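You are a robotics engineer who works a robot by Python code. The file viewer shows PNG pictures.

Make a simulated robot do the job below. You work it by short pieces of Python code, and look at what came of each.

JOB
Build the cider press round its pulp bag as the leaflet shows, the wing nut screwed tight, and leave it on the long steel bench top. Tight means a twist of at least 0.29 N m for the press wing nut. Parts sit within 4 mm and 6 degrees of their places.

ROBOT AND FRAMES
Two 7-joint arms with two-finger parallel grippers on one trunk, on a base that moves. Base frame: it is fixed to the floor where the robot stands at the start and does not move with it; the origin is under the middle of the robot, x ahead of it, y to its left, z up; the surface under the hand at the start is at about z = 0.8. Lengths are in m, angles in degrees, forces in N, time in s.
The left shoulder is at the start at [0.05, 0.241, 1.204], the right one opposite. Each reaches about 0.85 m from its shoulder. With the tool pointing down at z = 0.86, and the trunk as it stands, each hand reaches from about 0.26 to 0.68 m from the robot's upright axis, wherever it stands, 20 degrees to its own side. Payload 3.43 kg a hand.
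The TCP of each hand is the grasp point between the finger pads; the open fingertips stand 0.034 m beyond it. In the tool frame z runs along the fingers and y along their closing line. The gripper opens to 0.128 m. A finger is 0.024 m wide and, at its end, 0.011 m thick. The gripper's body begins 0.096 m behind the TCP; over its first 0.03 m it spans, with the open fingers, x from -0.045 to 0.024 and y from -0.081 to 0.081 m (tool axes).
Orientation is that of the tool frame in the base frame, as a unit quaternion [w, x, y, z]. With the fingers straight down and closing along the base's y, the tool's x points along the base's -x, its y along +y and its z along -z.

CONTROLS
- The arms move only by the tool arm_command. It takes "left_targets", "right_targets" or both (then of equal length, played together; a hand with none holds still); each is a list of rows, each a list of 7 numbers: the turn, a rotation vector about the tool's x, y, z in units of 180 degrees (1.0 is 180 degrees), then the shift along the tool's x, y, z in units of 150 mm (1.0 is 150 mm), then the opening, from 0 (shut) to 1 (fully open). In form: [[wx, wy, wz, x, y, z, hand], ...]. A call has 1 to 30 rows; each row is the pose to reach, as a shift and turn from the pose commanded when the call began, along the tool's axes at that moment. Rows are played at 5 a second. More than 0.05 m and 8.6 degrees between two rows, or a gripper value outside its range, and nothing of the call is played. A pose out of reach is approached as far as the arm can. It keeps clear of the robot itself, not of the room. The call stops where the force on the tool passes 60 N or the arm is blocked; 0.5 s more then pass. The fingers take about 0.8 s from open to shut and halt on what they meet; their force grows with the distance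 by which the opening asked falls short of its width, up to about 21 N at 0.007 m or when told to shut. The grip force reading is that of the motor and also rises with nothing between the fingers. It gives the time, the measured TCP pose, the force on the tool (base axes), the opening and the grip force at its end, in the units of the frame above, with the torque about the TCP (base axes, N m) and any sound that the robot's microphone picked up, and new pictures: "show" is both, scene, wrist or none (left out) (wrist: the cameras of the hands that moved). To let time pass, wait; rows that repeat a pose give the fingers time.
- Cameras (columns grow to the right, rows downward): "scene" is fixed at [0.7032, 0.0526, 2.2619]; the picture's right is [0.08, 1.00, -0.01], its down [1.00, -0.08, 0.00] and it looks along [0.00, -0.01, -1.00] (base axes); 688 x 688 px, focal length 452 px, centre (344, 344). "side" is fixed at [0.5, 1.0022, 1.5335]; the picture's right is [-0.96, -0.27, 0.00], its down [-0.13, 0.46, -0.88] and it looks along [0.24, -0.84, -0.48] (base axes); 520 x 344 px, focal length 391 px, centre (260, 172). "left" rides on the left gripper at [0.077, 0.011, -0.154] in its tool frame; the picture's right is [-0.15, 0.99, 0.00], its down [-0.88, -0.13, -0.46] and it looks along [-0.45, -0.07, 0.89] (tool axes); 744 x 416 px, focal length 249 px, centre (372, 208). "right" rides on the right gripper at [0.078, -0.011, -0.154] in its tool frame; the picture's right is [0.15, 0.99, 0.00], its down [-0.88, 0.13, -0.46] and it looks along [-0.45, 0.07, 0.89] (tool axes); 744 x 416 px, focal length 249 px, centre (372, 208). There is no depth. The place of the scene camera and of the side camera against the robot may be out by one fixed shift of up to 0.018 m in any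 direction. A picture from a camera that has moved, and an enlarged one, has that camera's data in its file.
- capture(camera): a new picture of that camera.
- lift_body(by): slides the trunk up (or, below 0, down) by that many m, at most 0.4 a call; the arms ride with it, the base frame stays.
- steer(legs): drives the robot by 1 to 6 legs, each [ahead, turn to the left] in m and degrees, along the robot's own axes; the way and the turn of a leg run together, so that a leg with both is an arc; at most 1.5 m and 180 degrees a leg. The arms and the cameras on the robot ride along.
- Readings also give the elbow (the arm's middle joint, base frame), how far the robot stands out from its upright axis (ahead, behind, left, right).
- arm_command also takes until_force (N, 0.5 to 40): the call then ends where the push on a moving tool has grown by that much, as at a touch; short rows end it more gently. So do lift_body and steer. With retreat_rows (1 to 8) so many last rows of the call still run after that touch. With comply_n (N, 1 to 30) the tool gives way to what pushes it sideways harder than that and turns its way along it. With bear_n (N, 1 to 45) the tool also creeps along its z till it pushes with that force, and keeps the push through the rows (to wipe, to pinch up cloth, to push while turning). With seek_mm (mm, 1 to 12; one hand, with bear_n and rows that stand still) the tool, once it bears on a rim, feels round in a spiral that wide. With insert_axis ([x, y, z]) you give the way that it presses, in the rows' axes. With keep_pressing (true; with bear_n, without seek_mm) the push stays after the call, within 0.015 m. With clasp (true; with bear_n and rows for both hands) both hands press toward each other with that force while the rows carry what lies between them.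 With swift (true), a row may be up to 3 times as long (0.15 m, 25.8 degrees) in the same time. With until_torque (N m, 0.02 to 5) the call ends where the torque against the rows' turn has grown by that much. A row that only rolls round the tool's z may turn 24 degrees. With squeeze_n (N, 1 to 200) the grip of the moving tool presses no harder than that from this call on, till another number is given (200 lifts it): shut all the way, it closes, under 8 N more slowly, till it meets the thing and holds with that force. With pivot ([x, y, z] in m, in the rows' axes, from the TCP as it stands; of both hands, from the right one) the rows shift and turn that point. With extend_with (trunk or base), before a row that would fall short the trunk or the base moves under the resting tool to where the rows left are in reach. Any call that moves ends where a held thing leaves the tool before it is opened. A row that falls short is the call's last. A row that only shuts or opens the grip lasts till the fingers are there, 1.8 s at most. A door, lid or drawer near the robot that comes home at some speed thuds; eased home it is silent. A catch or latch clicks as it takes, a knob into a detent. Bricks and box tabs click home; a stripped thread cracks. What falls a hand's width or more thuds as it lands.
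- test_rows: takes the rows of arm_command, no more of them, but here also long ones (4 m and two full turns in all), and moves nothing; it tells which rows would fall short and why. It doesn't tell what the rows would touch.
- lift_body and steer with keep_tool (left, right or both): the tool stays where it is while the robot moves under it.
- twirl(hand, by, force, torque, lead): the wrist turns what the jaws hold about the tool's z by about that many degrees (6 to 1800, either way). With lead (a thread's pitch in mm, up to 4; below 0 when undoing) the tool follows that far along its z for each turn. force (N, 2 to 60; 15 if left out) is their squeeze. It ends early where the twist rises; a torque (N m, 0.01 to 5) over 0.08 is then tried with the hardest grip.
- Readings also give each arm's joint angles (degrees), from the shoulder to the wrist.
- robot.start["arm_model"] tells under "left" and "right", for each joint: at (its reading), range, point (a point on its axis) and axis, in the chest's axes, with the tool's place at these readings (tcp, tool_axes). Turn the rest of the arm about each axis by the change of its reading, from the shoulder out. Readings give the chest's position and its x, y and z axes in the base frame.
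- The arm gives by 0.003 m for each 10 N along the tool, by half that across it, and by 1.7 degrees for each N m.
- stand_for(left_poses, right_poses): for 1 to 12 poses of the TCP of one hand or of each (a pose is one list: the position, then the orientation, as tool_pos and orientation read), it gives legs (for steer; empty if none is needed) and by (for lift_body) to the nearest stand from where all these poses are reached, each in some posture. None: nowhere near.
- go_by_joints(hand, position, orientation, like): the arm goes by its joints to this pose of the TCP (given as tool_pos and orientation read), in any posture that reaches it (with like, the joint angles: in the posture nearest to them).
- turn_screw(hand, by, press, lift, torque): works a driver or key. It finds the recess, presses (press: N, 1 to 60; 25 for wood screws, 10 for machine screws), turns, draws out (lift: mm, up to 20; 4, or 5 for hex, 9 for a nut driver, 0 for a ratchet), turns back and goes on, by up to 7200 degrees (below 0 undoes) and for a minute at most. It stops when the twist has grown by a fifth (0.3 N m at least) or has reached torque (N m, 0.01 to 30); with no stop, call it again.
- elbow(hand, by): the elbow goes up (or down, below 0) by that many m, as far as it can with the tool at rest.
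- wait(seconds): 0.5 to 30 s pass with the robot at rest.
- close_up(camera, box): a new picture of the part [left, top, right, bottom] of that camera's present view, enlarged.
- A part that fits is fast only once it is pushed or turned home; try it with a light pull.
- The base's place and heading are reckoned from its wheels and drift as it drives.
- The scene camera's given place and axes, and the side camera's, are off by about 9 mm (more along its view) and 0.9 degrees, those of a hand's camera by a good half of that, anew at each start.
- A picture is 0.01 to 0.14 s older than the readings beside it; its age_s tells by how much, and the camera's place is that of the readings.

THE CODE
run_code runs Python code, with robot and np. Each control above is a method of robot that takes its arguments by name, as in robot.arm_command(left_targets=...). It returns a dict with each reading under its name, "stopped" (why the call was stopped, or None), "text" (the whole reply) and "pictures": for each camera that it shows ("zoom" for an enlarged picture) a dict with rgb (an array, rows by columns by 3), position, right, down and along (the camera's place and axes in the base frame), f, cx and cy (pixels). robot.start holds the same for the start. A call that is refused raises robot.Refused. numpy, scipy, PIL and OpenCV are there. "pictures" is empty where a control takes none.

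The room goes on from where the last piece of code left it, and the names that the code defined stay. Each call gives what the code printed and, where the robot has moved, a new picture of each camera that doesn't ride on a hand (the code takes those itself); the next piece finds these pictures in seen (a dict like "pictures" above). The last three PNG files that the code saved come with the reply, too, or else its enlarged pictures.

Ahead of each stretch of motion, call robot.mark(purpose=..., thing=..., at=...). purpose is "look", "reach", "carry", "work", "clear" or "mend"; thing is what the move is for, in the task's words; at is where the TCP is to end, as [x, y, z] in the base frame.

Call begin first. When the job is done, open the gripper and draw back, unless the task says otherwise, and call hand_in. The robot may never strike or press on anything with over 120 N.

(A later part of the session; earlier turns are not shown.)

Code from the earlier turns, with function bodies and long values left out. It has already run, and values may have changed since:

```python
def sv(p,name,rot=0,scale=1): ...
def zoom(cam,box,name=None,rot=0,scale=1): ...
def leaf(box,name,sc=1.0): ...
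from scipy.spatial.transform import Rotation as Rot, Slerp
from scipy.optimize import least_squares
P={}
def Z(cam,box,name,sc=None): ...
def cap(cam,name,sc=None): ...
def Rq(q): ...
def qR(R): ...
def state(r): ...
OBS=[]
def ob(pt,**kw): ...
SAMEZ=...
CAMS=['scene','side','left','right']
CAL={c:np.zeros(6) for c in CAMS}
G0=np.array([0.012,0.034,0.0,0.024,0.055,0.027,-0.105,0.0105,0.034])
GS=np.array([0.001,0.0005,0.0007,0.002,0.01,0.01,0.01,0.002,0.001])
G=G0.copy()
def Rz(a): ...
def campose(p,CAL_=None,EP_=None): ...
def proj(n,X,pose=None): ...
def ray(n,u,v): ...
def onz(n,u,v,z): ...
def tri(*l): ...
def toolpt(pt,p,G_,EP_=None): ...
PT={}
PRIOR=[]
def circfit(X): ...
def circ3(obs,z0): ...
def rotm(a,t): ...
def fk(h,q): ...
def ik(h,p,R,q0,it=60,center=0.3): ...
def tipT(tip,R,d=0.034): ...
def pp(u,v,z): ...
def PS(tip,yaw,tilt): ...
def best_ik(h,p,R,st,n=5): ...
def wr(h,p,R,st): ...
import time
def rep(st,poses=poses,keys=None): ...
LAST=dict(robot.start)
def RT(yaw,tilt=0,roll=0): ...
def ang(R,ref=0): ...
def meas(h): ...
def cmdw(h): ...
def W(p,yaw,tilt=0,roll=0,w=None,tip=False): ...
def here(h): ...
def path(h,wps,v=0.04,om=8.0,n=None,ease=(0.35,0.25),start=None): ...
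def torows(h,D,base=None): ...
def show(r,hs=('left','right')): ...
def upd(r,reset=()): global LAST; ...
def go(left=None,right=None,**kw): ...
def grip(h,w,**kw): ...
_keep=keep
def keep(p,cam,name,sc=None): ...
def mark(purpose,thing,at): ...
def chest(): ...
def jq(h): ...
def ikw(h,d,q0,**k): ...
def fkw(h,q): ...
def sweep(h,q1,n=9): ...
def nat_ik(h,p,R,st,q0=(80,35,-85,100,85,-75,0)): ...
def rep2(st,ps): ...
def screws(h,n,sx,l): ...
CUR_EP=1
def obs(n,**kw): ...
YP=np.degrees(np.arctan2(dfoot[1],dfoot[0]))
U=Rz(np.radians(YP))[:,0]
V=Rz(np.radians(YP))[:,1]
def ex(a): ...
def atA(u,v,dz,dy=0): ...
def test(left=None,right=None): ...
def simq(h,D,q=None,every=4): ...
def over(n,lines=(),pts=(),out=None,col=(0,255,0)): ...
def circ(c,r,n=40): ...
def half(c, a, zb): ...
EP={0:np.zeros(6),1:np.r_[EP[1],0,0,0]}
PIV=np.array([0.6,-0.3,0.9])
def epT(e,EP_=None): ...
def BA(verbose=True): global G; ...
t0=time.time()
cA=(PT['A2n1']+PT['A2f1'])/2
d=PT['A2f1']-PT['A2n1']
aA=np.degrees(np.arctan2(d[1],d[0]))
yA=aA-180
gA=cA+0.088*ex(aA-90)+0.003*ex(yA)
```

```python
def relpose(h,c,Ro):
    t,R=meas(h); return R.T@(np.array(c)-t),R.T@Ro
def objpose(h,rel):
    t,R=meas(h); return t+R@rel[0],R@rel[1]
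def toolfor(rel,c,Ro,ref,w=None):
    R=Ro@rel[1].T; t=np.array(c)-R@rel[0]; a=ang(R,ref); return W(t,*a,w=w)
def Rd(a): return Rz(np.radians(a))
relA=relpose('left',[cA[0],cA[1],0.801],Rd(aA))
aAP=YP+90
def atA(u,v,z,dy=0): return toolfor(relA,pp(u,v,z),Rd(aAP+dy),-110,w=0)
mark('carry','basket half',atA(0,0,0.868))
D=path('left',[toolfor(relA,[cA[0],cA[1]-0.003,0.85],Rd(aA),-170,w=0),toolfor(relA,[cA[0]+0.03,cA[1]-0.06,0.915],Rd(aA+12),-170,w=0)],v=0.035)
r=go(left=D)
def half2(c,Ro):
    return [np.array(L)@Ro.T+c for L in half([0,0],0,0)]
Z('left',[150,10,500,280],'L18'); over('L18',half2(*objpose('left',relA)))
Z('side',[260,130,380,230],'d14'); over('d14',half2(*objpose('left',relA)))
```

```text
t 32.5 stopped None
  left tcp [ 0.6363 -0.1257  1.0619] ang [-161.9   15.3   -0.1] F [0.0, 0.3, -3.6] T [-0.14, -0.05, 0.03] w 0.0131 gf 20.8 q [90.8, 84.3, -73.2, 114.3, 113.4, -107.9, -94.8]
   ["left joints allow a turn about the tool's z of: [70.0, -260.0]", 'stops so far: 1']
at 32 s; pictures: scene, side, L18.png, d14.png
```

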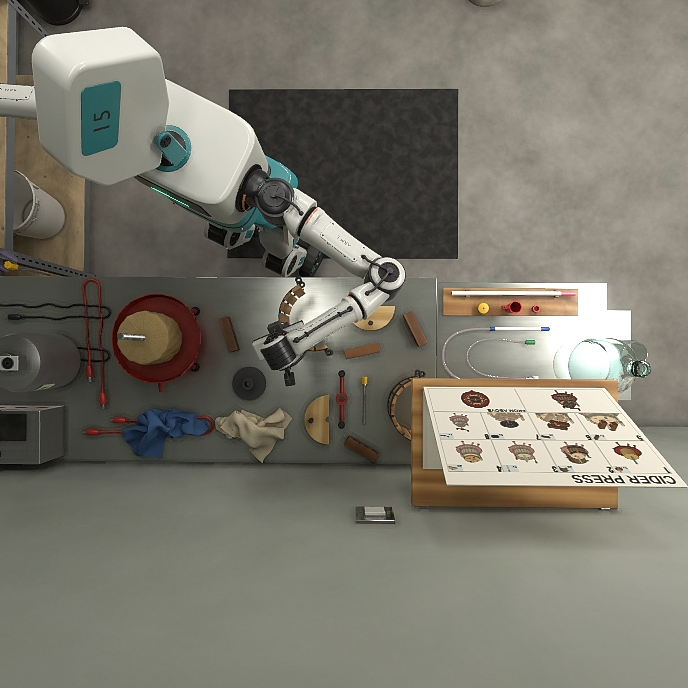

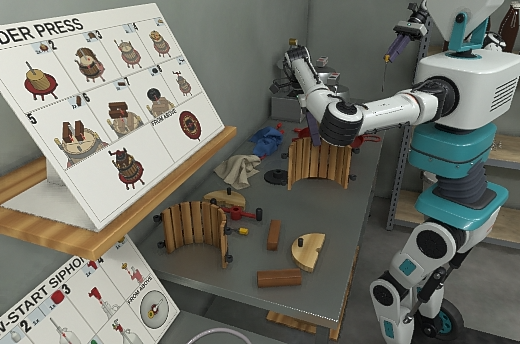

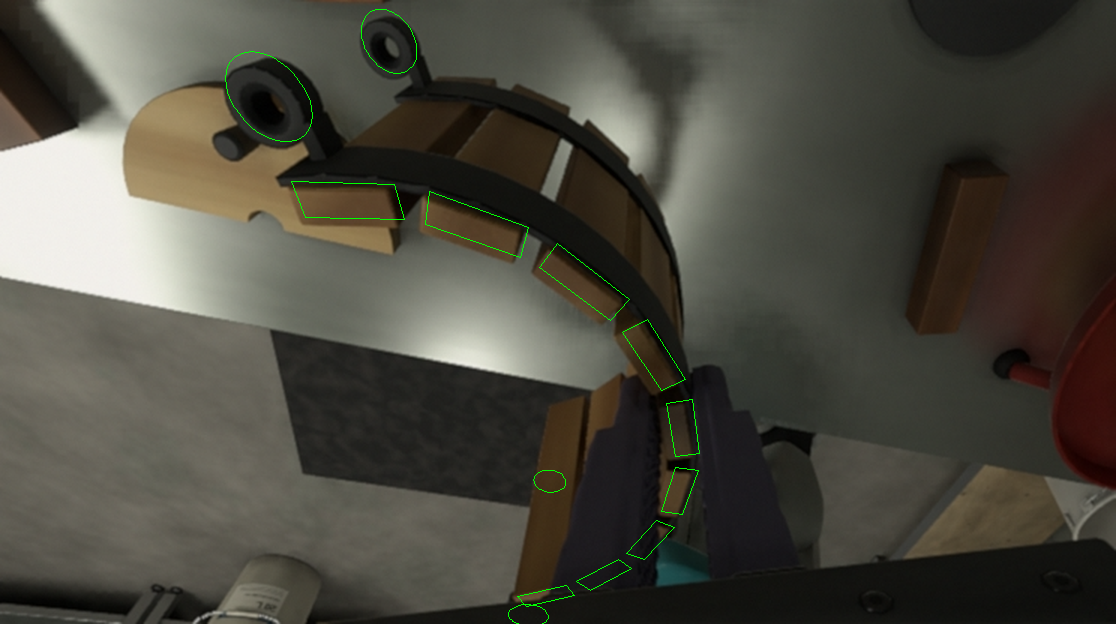

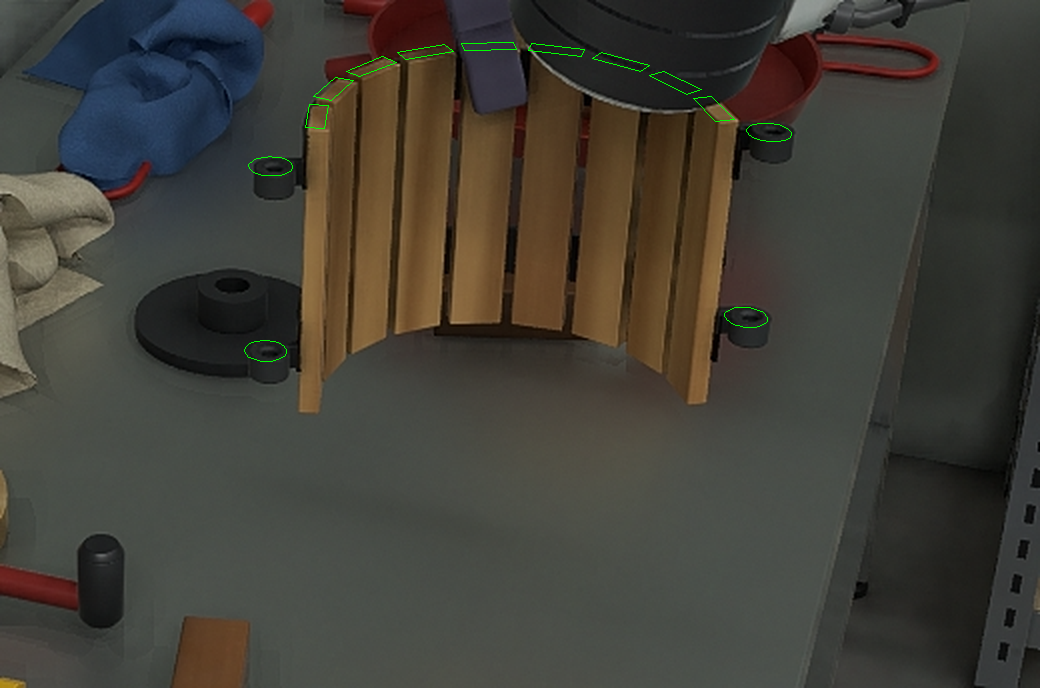

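```python
def nomcam(p):
    R=np.c_[p['right'],p['down'],p['along']]; U_,_,Vt=np.linalg.svd(R); return np.array(p['position']),U_@Vt
CT={}
for h,ns in (('left',['L0','L17','L11']),('right',['R0','R7','R13'])):
    ts=[];Rs=[]
    for n in ns:
        t,R,_=P[n]['S'][h]; c,Rc=nomcam(P[n]); ts.append(R.T@(c-t)); Rs.append(Rot.from_matrix(R.T@Rc)); print(h,n,ts[-1],np.degrees(Rs[-1].as_rotvec()))
    CT[h]=(np.mean(ts[:2],0),Rot.concatenate(Rs[:2]).mean().as_matrix())
def toolfrom(p,h):
    c,Rc=nomcam(p); R=Rc@CT[h][1].T; return c-R@CT[h][0],R
for n,p in P.items():
    if p['cam'] in CT:
        h=p['cam']; t,R=toolfrom(p,h); S=dict(p['S']); 
        dd=np.linalg.norm(t-S[h][0])
        if dd>0.0005: print(n,round(dd,4))
        S[h]=(t,R,S[h][2]); p['S']=S
P['s12']['S']=P['R6']['S']; P['s13']['S']=P['R10']['S']
def refresh():
    global LAST
    LAST=dict(LAST)
    for h in('left','right'):
        t,R=toolfrom(robot.capture(camera=h)['pictures'][h],h); LAST[h+'_tool_pos']=t; LAST[h+'_orientation']=qR(R)
refresh(); print(meas('left')[0],cmdw('left')[0])
s=BA()
for k in ['spin','spinb','A2n1','A2f1','Bn1','b2b0','b1a','ph','pt']: print(k,PT[k])
```

```text
left L0 [ 0.0767  0.013  -0.153 ] [-20.0902 -23.2105  96.3464]
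left L17 [ 0.0767  0.0097 -0.1537] [-19.9244 -23.0751  96.4518]
left L11 [ 0.0783  0.0104 -0.1518] [-20.1026 -23.1106  96.289 ]
right R0 [ 0.078  -0.0119 -0.154 ] [-22.4389 -19.4132  79.8158]
right R7 [ 0.0769 -0.012  -0.1544] [-22.283  -19.3578  79.9565]
right R13 [ 0.0766 -0.012  -0.1546] [-22.4146 -19.2953  79.9169]
L0 0.0017
L1 0.0017
L2 0.0017
L3 0.0017
L4 0.0017
R5 0.001
R6 0.001
R8 0.0023
R9 0.0023
R10 0.0023
R11 0.0023
L10 0.0022
R12 0.0008
L11 0.0022
L12 0.0022
R13 0.0008
L13 0.0014
L14 0.0014
L15 0.0014
L16 0.0014
L17 0.0017
L18 0.0035
[ 0.6344 -0.1228  1.0624] [ 0.6361 -0.125   1.0622]
cost 98.1 n 242 rms 1.17
  big ('L11', 'spin', 281, 583) [-1.3  6.2]
  big ('R13', 'b1b', 323, 266) [-4.6 -3.3]
  big ('R13', 'b1c', 431, 176) [-3.4 -3.5]
scene [-6.3 -9.6  5.1] [ 0.53 -0.32 -0.46]
side [10.1  0.6 -0.2] [ 0.35 -0.03  0.01]
left [ -2.8   2.6 -11. ] [-0.76 -0.21 -0.26]
right [-1.2 -2.1 12.8] [ 0.2   0.05 -0.85]
G [  11.5   33.4    0.6   23.4   53.2   29.2 -105.2    9.5   34. ]
{0: array([0., 0., 0., 0., 0., 0.]), 1: array([-0.0023,  0.003 , -0.006 , -0.0002, -0.0011, -0.0036])}
spin [ 0.6197 -0.539   1.1018]
spinb [ 0.62   -0.5395  0.9781]
A2n1 [0.4687 0.008  0.9354]
A2f1 [0.6798 0.0286 0.924 ]
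Bn1 [0.7858 0.2517 0.9375]
b2b0 [0.6847 0.1374 0.8008]
b1a [ 0.571  -0.3603  0.8289]
ph [ 0.4702 -0.2723  1.1891]
pt [ 0.4705 -0.272   1.0327]
at 32 s; pictures: none, as the robot has not moved
```

```python
CT['left']=(np.array([0.0772,0.011,-0.1536]),CT['left'][1]); CT['right']=(np.array([0.0776,-0.0114,-0.1542]),CT['right'][1])
DG={}
def gkey(h,t): return (h,)+tuple(np.round(t,4))
RAWS={n:None for n in P}
for n,p in P.items():
    if p['cam'] in CT:
        h=p['cam']; S=dict(p['S']); S[h]=toolfrom(p,h)+(S[h][2],); p['S']=S
P['s12']['S']=P['R6']['S']; P['s13']['S']=P['R10']['S']
S00={'left':P['L0']['S']['left'],'right':P['R0']['S']['right']}
for n in ['s_lh','s_rh','d_h','L3']: P[n]['S']=S00
def toolw(p,h,EP_=None,DG_=None):
    t,R,w=p['S'][h]; g=(DG if DG_ is None else DG_).get(gkey(h,t))
    if g is not None: t=t+g[:3]; R=Rot.from_rotvec(g[3:]).as_matrix()@R
    Re,te=epT(p['ep'],EP_); return Re@t+te,Re@R,w
def campose(p,CAL_=None,EP_=None,DG_=None):
    c=(CAL_ or CAL)[p['cam']]
    if p['cam'] in CT:
        t,R,_=toolw(p,p['cam'],EP_,DG_); t=t+R@CT[p['cam']][0]; R=R@CT[p['cam']][1]
    else: t,R=nomcam(p)
    return t+R@c[:3],R@Rot.from_rotvec(c[3:]).as_matrix()
def toolpt(pt,p,G_,EP_=None,DG_=None):
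    h,k,sx,sy=pt; t,R,w=toolw(p,h,EP_,DG_)
    x={'pad':[sx*G_[0],sy*(w/2+G_[2]),G_[1]],'so':[sx*G_[3],sy*G_[4],G_[6]],'si':[sx*G_[3],sy*G_[5],G_[6]],'out':[0,sy*(w/2+G_[7]),G_[8]]}[k]
    return t+R@np.array(x)
def keep(p,cam,name,sc=None):
    p=_keep(p,cam,name,sc); S=state(LAST)
    if cam in CT: S[cam]=toolfrom(p,cam)+(S[cam][2],)
    p['S']=S; p['ep']=CUR_EP; return p
SG=np.array([.001]*3+[.0015]*3)
def BA(verbose=True,nfev=20):
    global G
    names=sorted({o[1] for o in OBS if isinstance(o[1],str)})
    for k in names:
        if k not in PT: PT[k]=tri(*[(o[0],o[2],o[3]) for o in OBS if o[1]==k])
    eps=[e for e in EP if e!=0]; gs={}
    for o in OBS:
        p=P[o[0]]
        if p['cam'] in CT: gs.setdefault(gkey(p['cam'],p['S'][p['cam']][0]),o[0])
    gl=list(gs)
    x0=np.concatenate([CAL[c] for c in CAMS]+[G]+[EP[e] for e in eps]+[DG.get(g,np.zeros(6)) for g in gl]+[PT[k] for k in names])
    pics=sorted({o[0] for o in OBS}); by={n:[i for i,o in enumerate(OBS) if o[0]==n] for n in pics}; UV=np.array([o[2:] for o in OBS],float)
    npz=33+6*len(eps)+6*len(gl)
    def un(x):
        C_={c:x[6*i:6*i+6] for i,c in enumerate(CAMS)}; g=x[24:33]; E={0:np.zeros(6)}
        for i,e in enumerate(eps): E[e]=x[33+6*i:39+6*i]
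        o=33+6*len(eps); Dg={k:x[o+6*i:o+6*i+6] for i,k in enumerate(gl)}
        return C_,g,E,Dg,{k:x[npz+3*i:npz+3*i+3] for i,k in enumerate(names)}
    def res(x,raw=False):
        C_,g,E,Dg,X=un(x); e=np.zeros((len(OBS),2)); sg=np.zeros(len(OBS))
        for n in pics:
            ps=campose(P[n],C_,E,Dg); Y=np.array([X[OBS[i][1]] if isinstance(OBS[i][1],str) else toolpt(OBS[i][1],P[n],g,E,Dg) for i in by[n]])
            e[by[n]]=proj(n,Y,ps)-UV[by[n]]; sg[by[n]]=np.hypot(1.2,P[n]['f']*0.0002/np.linalg.norm(Y-ps[0],axis=1))
        if raw: return e
        r=[(e/sg[:,None]).ravel()]
        for c in CAMS: r.append(C_[c]/(np.array([.013,.013,.025,.012,.012,.012]) if c in('scene','side') else np.array([.005,.005,.015,.008,.008,.008])))
        r.append((g-G0)/GS)
        for k in eps: r.append(E[k]/[.03,.03,.03,.0007,.001,.001])
        for k in gl: r.append(Dg[k]/SG)
        for grp in SAMEZ:
            z=np.array([X[k][2] for k in grp if k in X]); r.append((z-z.mean())/0.0003)
        for k,i,val,s_ in PRIOR: r.append([(X[k][i]-val)/s_])
        return np.concatenate(r)
    s=least_squares(res,x0,loss='soft_l1',x_scale=0.01,max_nfev=nfev)
    C_,G,E,Dg,X=un(s.x); CAL.update(C_); EP.update(E); PT.update(X); DG.update(Dg)
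    if verbose:
        rr=res(s.x,True); print('cost',round(s.cost,1),'n',len(OBS),'rms',np.sqrt(np.mean(np.square(rr))).round(2))
        for o,e in zip(OBS,rr):
            if np.linalg.norm(e)>4: print('  big',o,np.round(e,1))
        for c in CAMS: print(c,np.round(CAL[c][:3]*1000,1),np.round(np.degrees(CAL[c][3:]),2))
        print('G',np.round(G*1000,1)); print({e:np.round(EP[e],4) for e in EP})
        for g in gl: print('  ',gs[g],np.round(DG[g][:3]*1000,1),np.round(np.degrees(DG[g][3:]),2))
    return s
t0=time.time(); s=BA(); print(time.time()-t0)
for k in ['spin','spinb','A2n1','A2f1','Bn1','b2b0','b1a','ph','pt']: print(k,PT[k])
```

```text
cost 96.8 n 242 rms 0.88
scene [-4.4 -6.6  2.8] [ 0.64 -0.39 -0.34]
side [ 7.   3.6 -1.1] [ 0.47  0.1  -0.  ]
left [ -2.2   2.8 -11.7] [-0.73 -0.24 -0.25]
right [-1.7 -1.9 12.6] [ 0.3   0.   -0.75]
G [  11.6   33.8    0.9   23.3   53.4   29.3 -105.3   10.    34. ]
{0: array([0., 0., 0., 0., 0., 0.]), 1: array([-0.0024,  0.0032, -0.0073,  0.    , -0.    ,  0.0002])}
   L1 [ 0.1 -0.6 -0.3] [0.06 0.02 0.02]
   R2 [0.2 0.3 0.6] [0.02 0.01 0.11]
   R6 [-0.3  0.8  0.1] [-0.05  0.   -0.09]
   R10 [ 0.1 -0.4 -0.4] [-0.08 -0.04 -0.05]
   L11 [ 0.2 -0.7  1.7] [-0.05  0.03 -0.01]
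   R13 [-0.4  0.2  0.1] [0.02 0.03 0.02]
   L15 [ 0.2  0.4 -1.6] [ 0.06 -0.02  0.01]
32.14791178703308
spin [ 0.619  -0.5395  1.1028]
spinb [ 0.6192 -0.54    0.9794]
A2n1 [0.4687 0.0084 0.9349]
A2f1 [0.6802 0.0283 0.9229]
Bn1 [0.7869 0.2521 0.9366]
b2b0 [0.6851 0.1375 0.8001]
b1a [ 0.5705 -0.3606  0.8283]
ph [ 0.4698 -0.2724  1.1886]
pt [ 0.4701 -0.2722  1.0328]
at 32 s; pictures: none, as the robot has not moved
```

```python
C=np.array([0.6193,-0.5398,0])
def refresh():
    global LAST
    LAST=dict(LAST)
    for h in('left','right'):
        t,R=toolfrom(robot.capture(camera=h)['pictures'][h],h); LAST[h+'_tool_pos']=t; LAST[h+'_orientation']=qR(R)
refresh()
# the half in the commanded tool frame (as at the grasp)
Rg=RT(yA,15); tg_=tipT(gA,Rg); relA=(Rg.T@(np.array([cA[0],cA[1],0.801])-tg_),Rg.T@Rd(aA))
D=path('left',[atA(0.015,0.33,0.975,-35),atA(0.045,0.13,0.998),atA(0.03,0.01,0.995),atA(0.026,0,0.95),atA(0.025,0,0.878)],v=0.035)
hp=np.array([[r_*np.cos(a),-r_*np.sin(a),0] for a in np.linspace(0,np.pi,19) for r_ in(0.082,0.094)]+[[0.115,0,0.02],[-0.115,0,0.02]])
for d in D:
    R=RT(*d[3:6]); X=hp@(R@relA[1]).T+d[:3]+R@relA[0]; rr=np.linalg.norm((X-C)[:,:2],axis=1); print(round(rr.min(),3),round(X[:,2].min(),3),end=' | ')
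print(len(D))
```

```text
0.394 0.919 | 0.376 0.929 | 0.349 0.941 | 0.319 0.953 | 0.286 0.964 | 0.249 0.973 | 0.207 0.98 | 0.162 0.985 | 0.12 0.99 | 0.08 0.994 | 0.053 0.998 | 0.045 0.998 | 0.043 0.998 | 0.052 0.997 | 0.075 0.995 | 0.085 0.967 | 0.086 0.934 | 0.086 0.905 | 0.086 0.886 | 0.086 0.878 | 20
at 32 s; pictures: none, as the robot has not moved
```

```python
D=path('left',[atA(0.015,0.33,0.975,-35),atA(0.045,0.13,1.0),atA(0.036,0.012,1.003),atA(0.03,0,0.985),atA(0.026,0,0.94),atA(0.025,0,0.880)],v=0.03)
for d in D:
    R=RT(*d[3:6]); X=hp@(R@relA[1]).T+d[:3]+R@relA[0]; rr=np.linalg.norm((X-C)[:,:2],axis=1); print(round(rr.min(),3),round(X[:,2].min(),3),end=' | ')
r=go(left=D); refresh()
def cmdobj(h,rel):
    t,R=cmdw(h); return t+R@rel[0],R@rel[1]
M=half2(*cmdobj('left',relA))
Z('right',[290,0,450,175],'R14'); over('R14',M); Z('side',[285,85,375,175],'d15'); over('d15',M); Z('scene',[100,280,215,395],'s14'); over('s14',M)
```

```text
0.395 0.919 | 0.379 0.927 | 0.355 0.938 | 0.329 0.949 | 0.301 0.959 | 0.27 0.967 | 0.236 0.975 | 0.193 0.982 | 0.148 0.987 | 0.105 0.992 | 0.07 0.996 | 0.051 0.999 | 0.046 1.001 | 0.045 1.002 | 0.052 1.002 | 0.071 1.003 | 0.087 0.989 | 0.086 0.959 | 0.086 0.929 | 0.086 0.904 | 0.086 0.887 | 0.086 0.88 | t 37.8 stopped None
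  left tcp [ 0.7314 -0.5429  1.0283] ang [-94.8  14.6   0.1] F [-0.2, -0.7, -4.3] T [-0.01, -0.15, 0.02] w 0.013 gf 21.3 q [92.9, 14.8, -84.2, 56.8, 94.1, -83.3, -21.4]
   ["left joints allow a turn about the tool's z of: [150.0, -190.0]", 'stops so far: 1']
at 38 s; pictures: scene, side, R14.png, d15.png, s14.png
```

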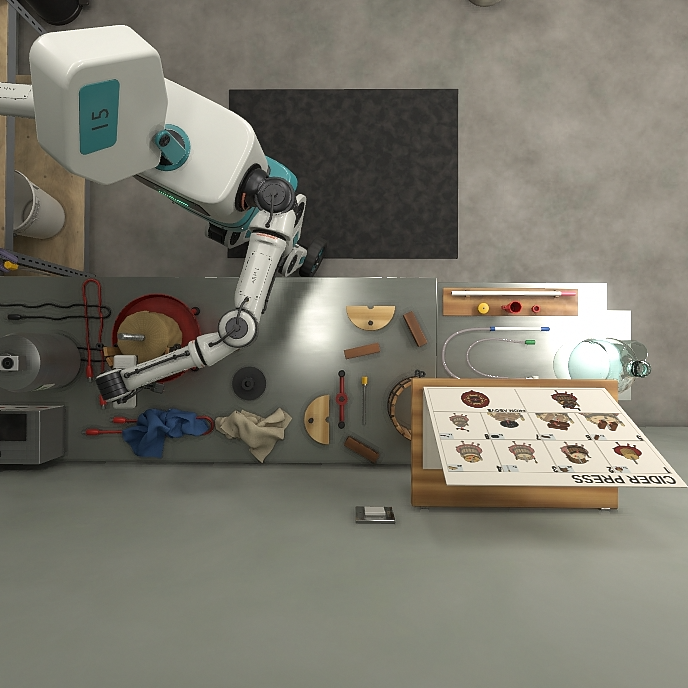

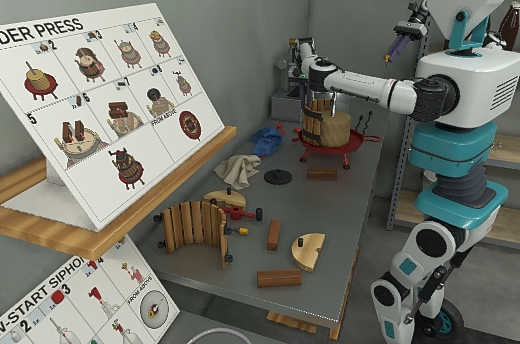

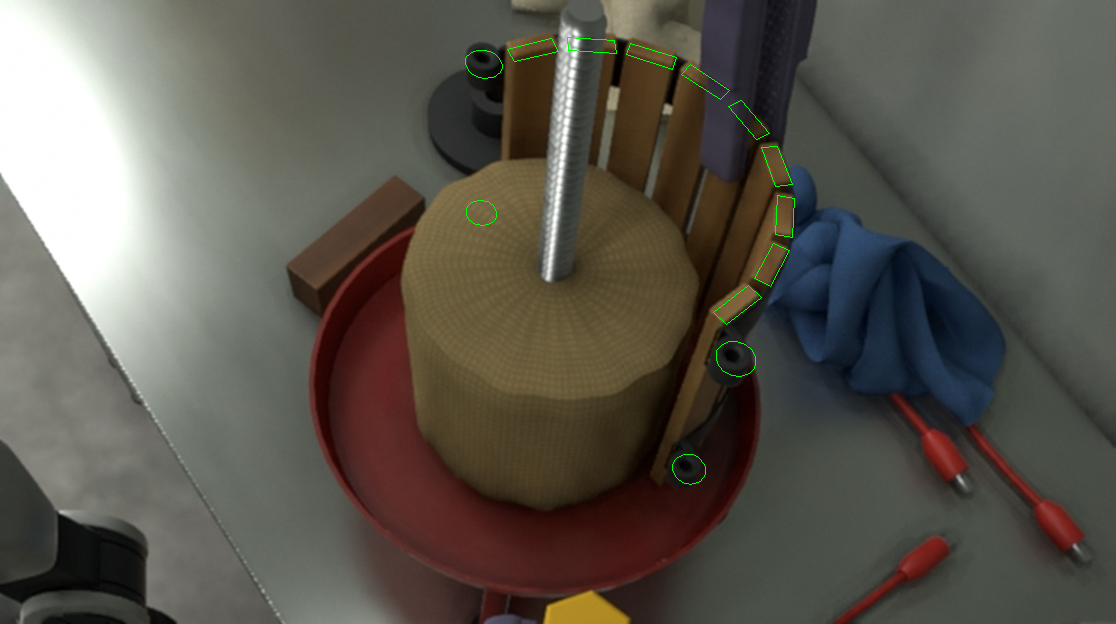

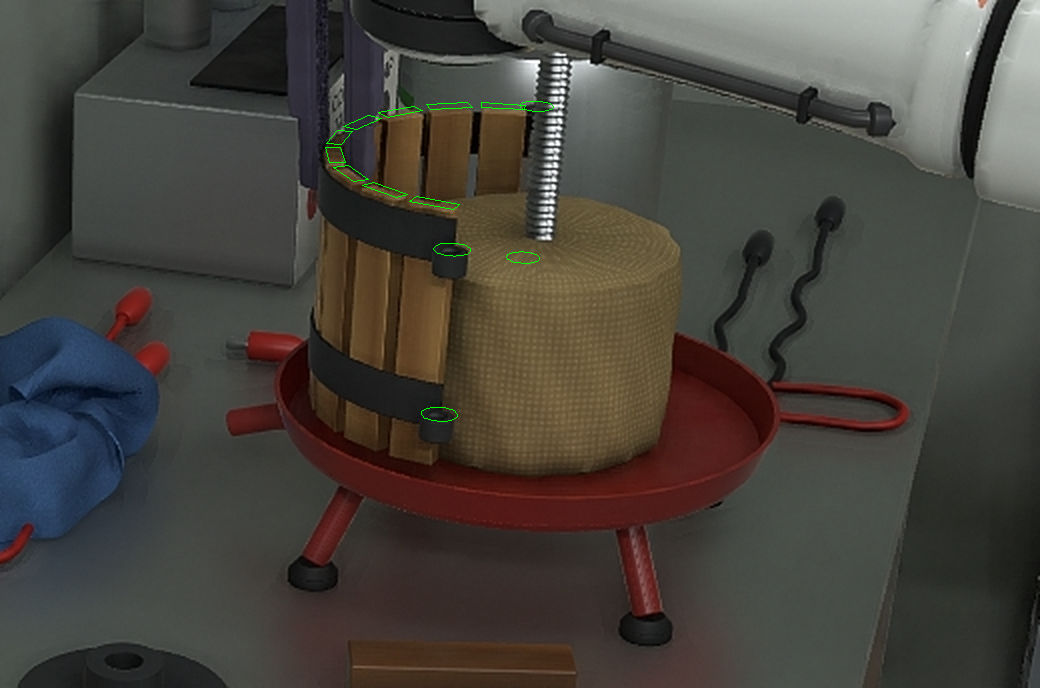

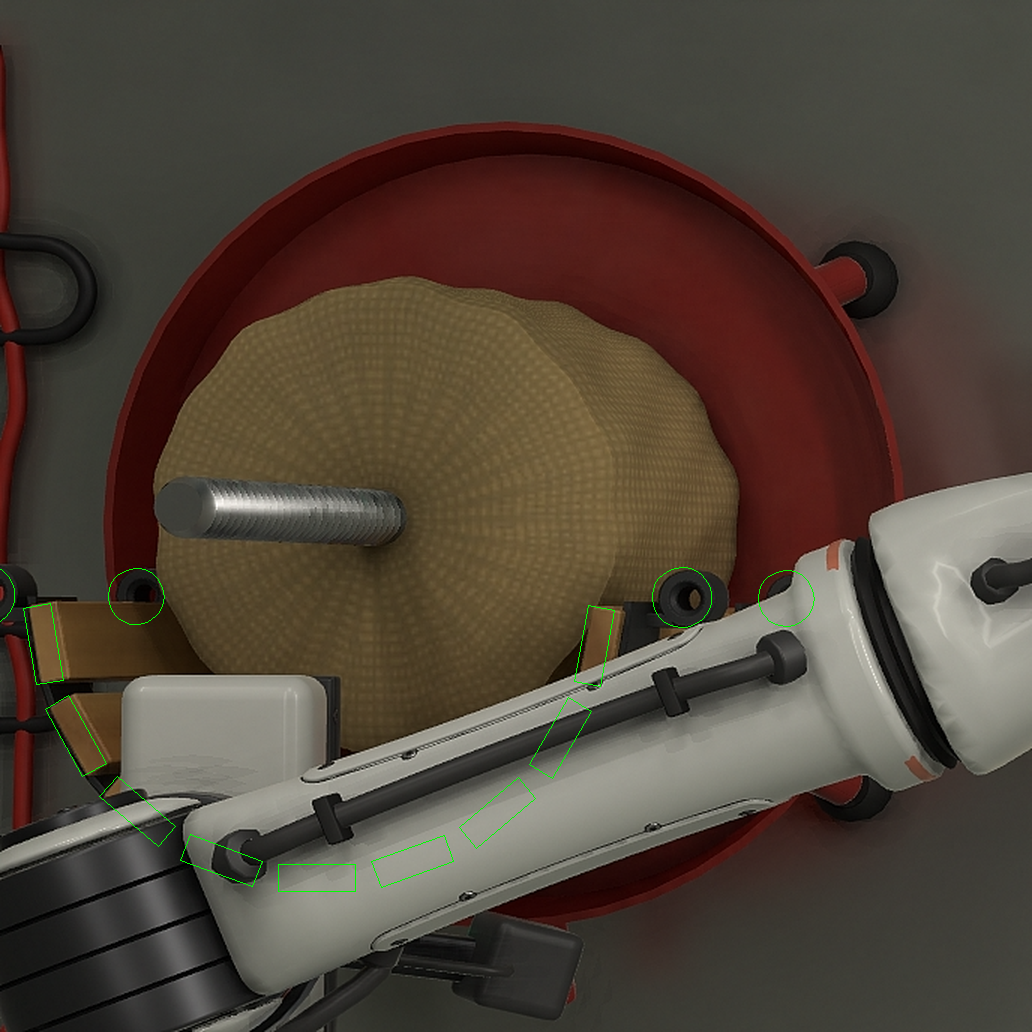

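```python
def pin_pose(n,ref):
    h=P[n]['cam']; S=dict(P[n]['S']); S[h]=P[ref]['S'][h]; P[n]['S']=S
pin_pose('R14','R13')
LUG={'H1':(-0.106,0,0.1345),'H0':(-0.106,0,0.0447),'L1':(0.106,0,0.123),'L0':(0.106,0,0.0328)}
def fithalf(l,c0,R0_,tiltsig=0.01):
    def f(x):
        Ro=Rot.from_rotvec(x[3:]).as_matrix()@R0_; r=[]
        for n,k,u,v in l:
            X=c0+x[:3]+Ro@np.array(LUG[k] if isinstance(k,str) else k); r+=list((proj(n,X)-[u,v])/1.5)
        return np.r_[r,x[3:5]/tiltsig,x[:3]/0.01,x[5]/0.05]
    s=least_squares(f,np.zeros(6)); x=s.x; print('res',np.round(s.fun[:2*len(l)]*1.5,1))
    return c0+x[:3],Rot.from_rotvec(x[3:]).as_matrix()@R0_
def uvz(X): X=np.array(X)-C; return np.array([X@U,X@V,X[2]])
def rpy(Ro): return Rot.from_matrix(Ro).as_euler('ZYX',degrees=True)
c0,Ro0=cmdobj('left',relA)
c1,Ro1=fithalf([('s14','L1',686,598),('d15','L1',450,250),('R14','L1',483,60),('R14','H1',732,355),('R14','H0',686,466),('s14','H0',139,596),('d15','L0',437,414)],c0,Ro0)
print(uvz(c0),uvz(c1),rpy(Ro0),rpy(Ro1))
print('axis in this fit: ',uvz(tri(('s14',181,507),('R14',584,11),('d6',525,66))),uvz(tri(('s14',378,517),('R14',555,268),('d15',539,235))))
```

```text
res [-0.3  0.4  1.2  0.6  0.6 -0.8  0.9  0.1  1.5 -0.6  0.6 -1.3  0.   1.1]
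[0.025 0.    0.88 ] [0.0254 0.001  0.8798] [85.3406  0.      0.    ] [84.9305  0.0204 -0.4147]
axis in this fit:  [-0.0004  0.0003  1.1029] [-0.0002 -0.0001  0.9785]
at 38 s; pictures: none, as the robot has not moved
```

```python
t,R=cmdw('left'); relA=(R.T@(c1-t),R.T@Ro1)
D=path('left',[atA(0.008,0,0.875),atA(0,0,0.8735),atA(0,0,0.863)],v=0.006)
pre_cmd=cmdw('left')
r=go(left=D,until_force=3.5); refresh()
Z('right',[290,0,450,175],'R15'); pin_pose('R15','R13'); Z('side',[285,85,375,175],'d16'); Z('scene',[90,280,205,395],'s15')
M=half2(pp(0,0,0.869),Rd(aAP)); over('R15',M); over('d16',M); over('s15',M)
```

```text
t 40.0 stopped stopped in row 8 (left hand): the force on the tool changed by as much as was asked; the commanded pose now lies on the row's line, as far along as the tool got
  left tcp [ 0.708  -0.5421  1.0182] ang [-94.1  15.   -0.4] F [0.5, 0.5, -0.7] T [0.04, -0.17, 0.02] w 0.0131 gf 21.0 q [91.6, 16.9, -84.0, 64.3, 93.0, -82.0, -15.6]
   ["left joints allow a turn about the tool's z of: [150.0, -190.0]", 'stops so far: 1', "stopped in row 8 (left hand): the force on the tool changed by as much as was asked; the commanded pose now lies on the row's line, as far along as the tool got"]
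at 40 s; pictures: scene, side, R15.png, d16.png, s15.png
```

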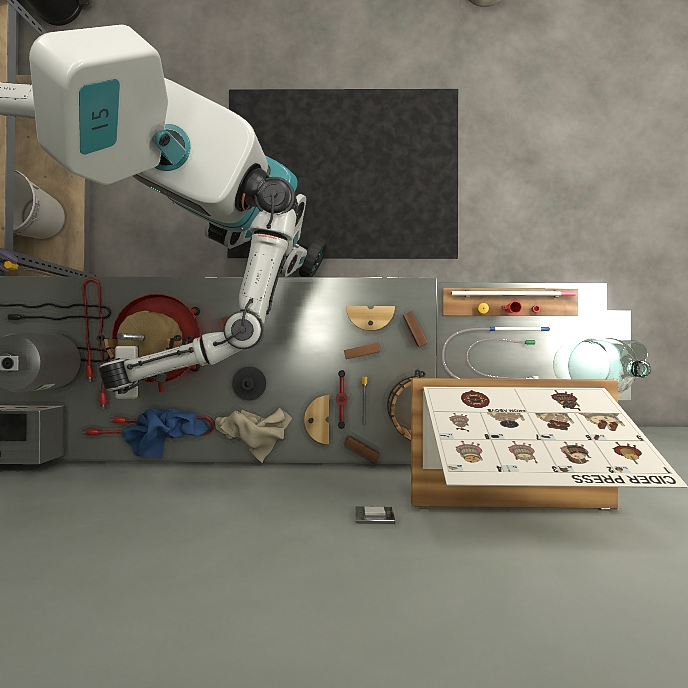

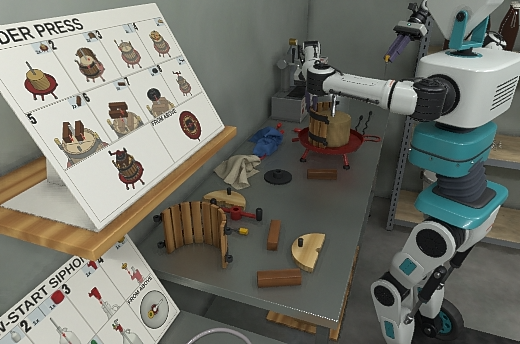

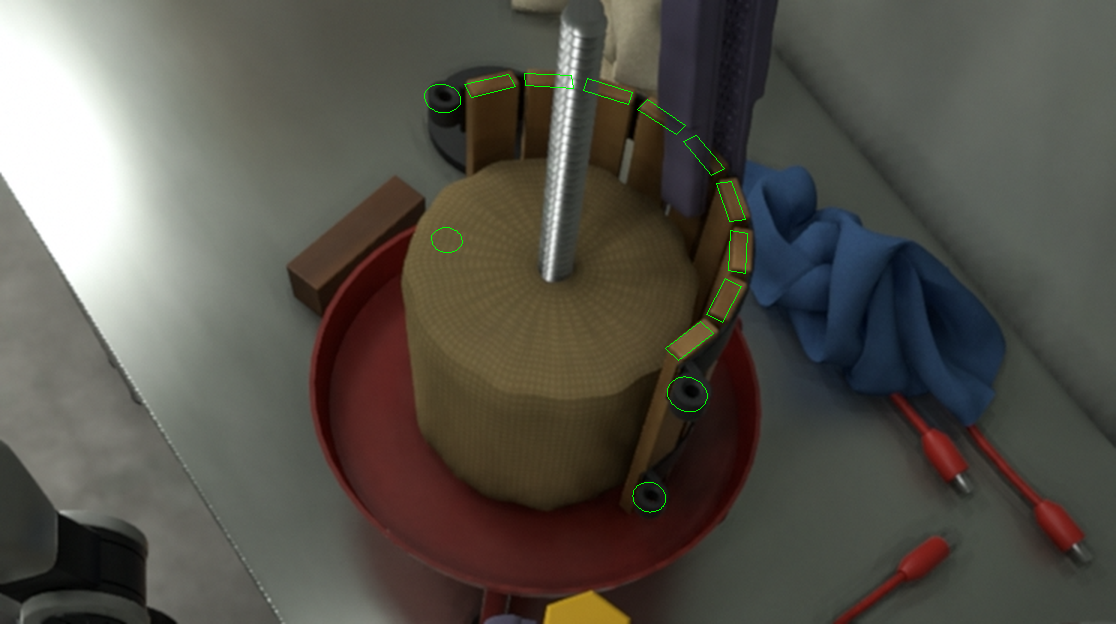

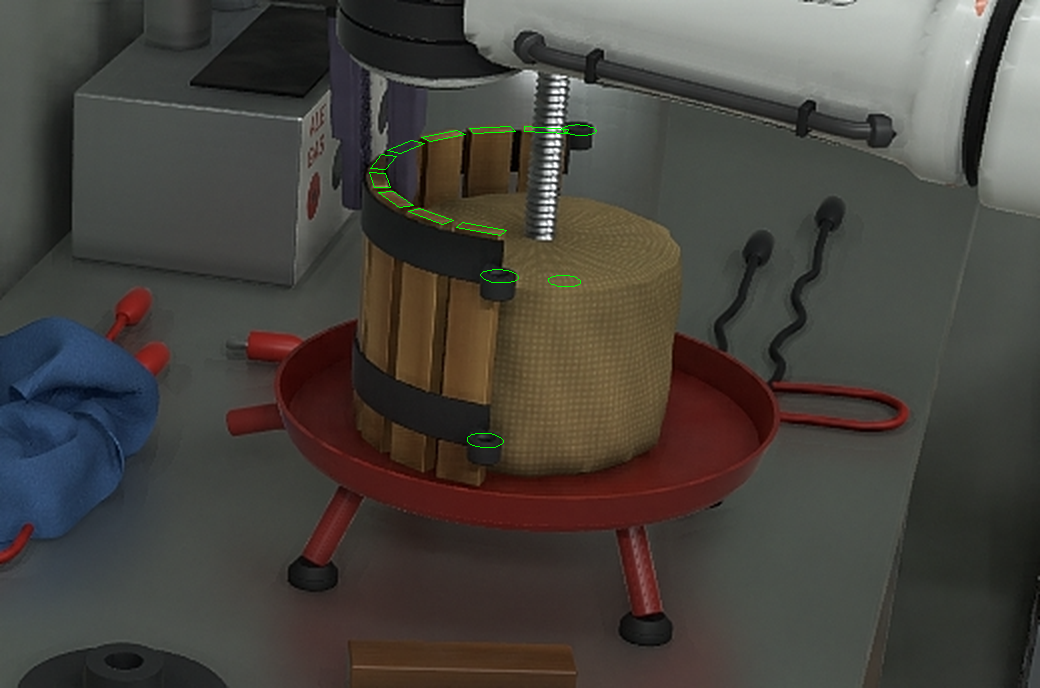

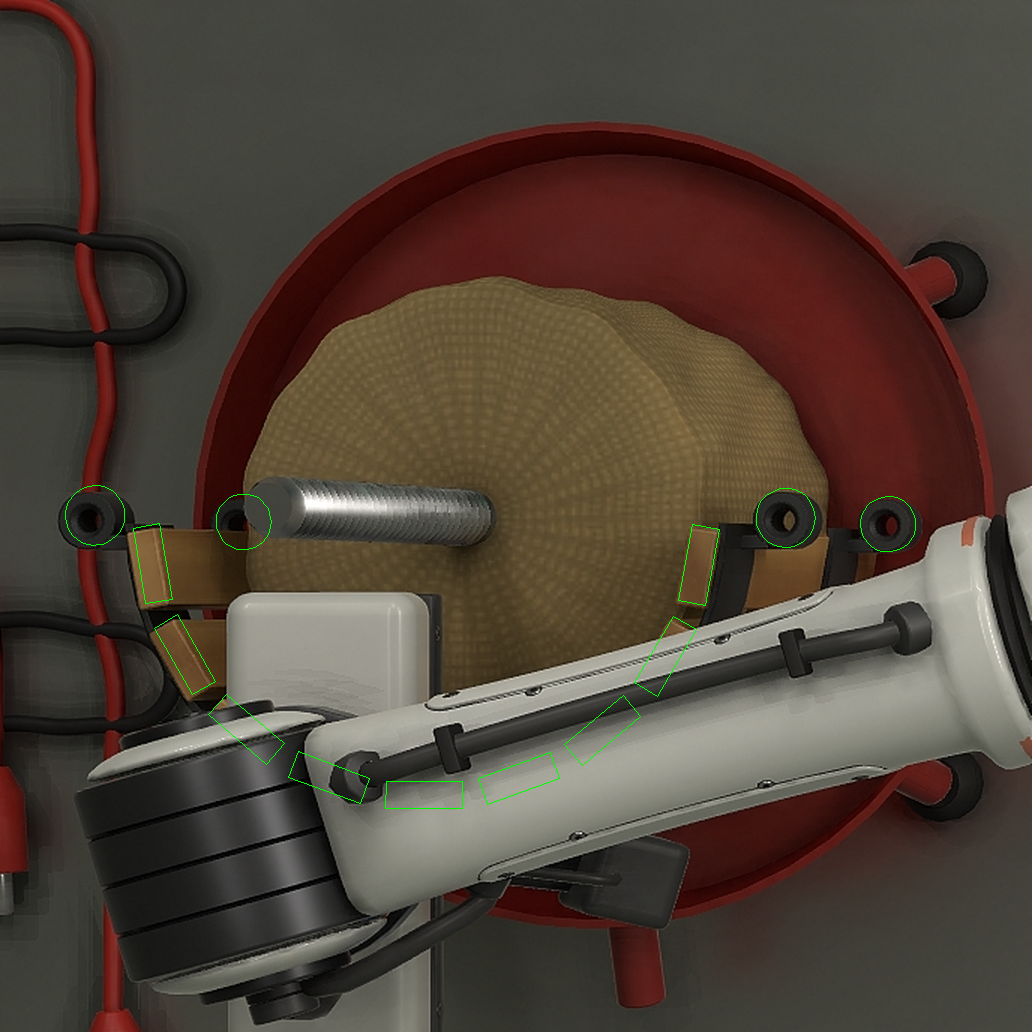

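```python
cB,RB=fithalf([('s1','H1',903,918),('s1','H0',853,902),('d4','H1',611,338),('d4','H0',619,528),('d4','L1',119,251),('d4','L0',146,431),('R10','H1',656,11),('R10','H0',586,175)],np.array([0.892,0.243,0.8005]),Rd(-4.8),tiltsig=0.0005)
aB=rpy(RB)[0]; print(cB,aB)
over('R10',half2(cB,RB),out='o1'); over('s2',half2(cB,RB),out='o2')
TB=40; zB=RT(aB,TB)[:,2]
gB=cB+0.088*ex(aB-90)+0.0065*ex(aB); gB[2]=cB[2]+0.139-0.0115
RgB=RT(aB,TB); relB=(RgB.T@(cB-tipT(gB,RgB)),RgB.T@RB)
aBP=YP-90
def atB(u,v,z,dy=0): return toolfor(relB,pp(u,v,z),Rd(aBP+dy),-70,w=0)
h0=here('left'); z0=RT(*h0[3:6])[:,2]
st=h0.copy(); st[6]=0.034/0.128
DB1=path('left',[W(h0[:3]-0.055*z0,h0[3],15),W([0.765,-0.36,1.10],-75,22),W([0.80,-0.08,1.035],-30,35),W(gB-0.06*zB+[-0.02,-0.045,0],aB-3,TB,tip=True),W(gB-0.042*zB,aB,TB,w=0.036,tip=True)],start=st)
DB2=path('left',[W(gB,aB,TB,w=0.034,tip=True)],start=DB1[-1],v=0.025)
st=DB2[-1].copy(); st[6]=0
def mvB(dx,dy,dz,da): return toolfor(relB,cB+[dx,dy,dz],Rd(aB+da),-20,w=0)
DB3=path('left',[mvB(-0.02,-0.015,0.02,0),mvB(-0.06,-0.13,0.075,-10),mvB(-0.17,-0.42,0.16,-50),atB(-0.04,0.15,1.0,8),atB(-0.04,0.02,1.003),atB(-0.032,0,0.985),atB(-0.028,0,0.94),atB(-0.027,0,0.880)],start=st,v=0.033)
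for d in DB3[12:]:
    R=RT(*d[3:6]); X=hp@(R@relB[1]).T+d[:3]+R@relB[0]; rr=np.linalg.norm((X-C)[:,:2],axis=1); Y=np.array([uvz(x) for x in X]); near=Y[Y[:,1]<0.14]
    print(round(rr.min(),3),round(X[:,2].min(),3),round(near[:,0].max(),3) if len(near) else '',end=' | ')
print(len(DB1),len(DB3))
test(left=np.r_[DB1,DB2]); 
q=simq('left',np.r_[DB1,DB2,DB3])
```

```text
res [-1.5  0.9  1.2  0.   0.3  0.3  1.1  0.7  0.3 -0.9  0.6  1.7  1.7  0.5  0.1 -2. ]
[0.8928 0.2436 0.802 ] -4.378479154164888
0.364 0.945  | 0.329 0.953  | 0.294 0.96  | 0.258 0.967  | 0.225 0.974  | 0.192 0.981  | 0.155 0.987  | 0.113 0.993 0.018 | 0.075 0.997 -0.008 | 0.043 1.0 -0.024 | 0.032 1.001 -0.032 | 0.039 1.002 -0.037 | 0.059 1.003 -0.04 | 0.083 0.997 -0.036 | 0.087 0.967 -0.03 | 0.087 0.934 -0.028 | 0.086 0.906 -0.027 | 0.086 0.888 -0.027 | 0.086 0.88 -0.027 | 22 31
every row is in reach
0 [ 0.708 -0.54   1.032] [ 93  17 -84  64  93 -83 -15] 0.0 [ 0.64 -0.19  1.22]
4 [ 0.743 -0.432  1.096] [ 99  38 -83  82  98 -85  -8] 0.0 [ 0.65 -0.08  1.25]
8 [ 0.778 -0.279  1.09 ] [ 96  68 -80 103  94 -79   5] 0.0 [0.6  0.07 1.22]
12 [ 0.796 -0.127  1.046] [ 82  96 -75 116  85 -64  17] 0.0 [0.49 0.17 1.21]
16 [0.805 0.029 1.018] [ 73 115 -79 115  82 -46  21] 0.0 [0.4  0.21 1.24]
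20 [0.837 0.152 0.99 ] [ 69 116 -85  97  89 -36  12] 0.0 [0.4  0.21 1.25]
24 [0.867 0.157 0.96 ] [ 64 109 -86  89  92 -30  11] 0.0 [0.43 0.2  1.24]
28 [0.834 0.117 0.993] [ 60 116 -79 103  84 -33  22] 0.0 [0.41 0.2  1.27]
32 [0.782 0.006 1.041] [ 64 120 -70 122  83 -43  26] 0.0 [0.38 0.2  1.27]
36 [ 0.718 -0.102  1.081] [ 71 117 -63 135  89 -53  22] 0.0 [0.39 0.21 1.25]
40 [ 0.647 -0.208  1.114] [ 74 103 -51 142  96 -64  23] 0.005 [0.46 0.19 1.23]
44 [ 0.555 -0.298  1.14 ] [ 80  78 -44 142 100 -76  31] 0.05 [0.57 0.12 1.2 ]
48 [ 0.499 -0.41   1.155] [ 95  50 -62 137  95 -75  33] 0.0 [ 0.64 -0.02  1.23]
52 [ 0.503 -0.515  1.121] [ 95  33 -75 121  84 -67  29] 0.0 [ 0.65 -0.11  1.23]
56 [ 0.506 -0.515  1.034] [ 83  35 -80 124  70 -62  29] 0.0 [ 0.65 -0.1   1.17]
at 40 s; pictures: scene, side, o1.png, o2.png
```

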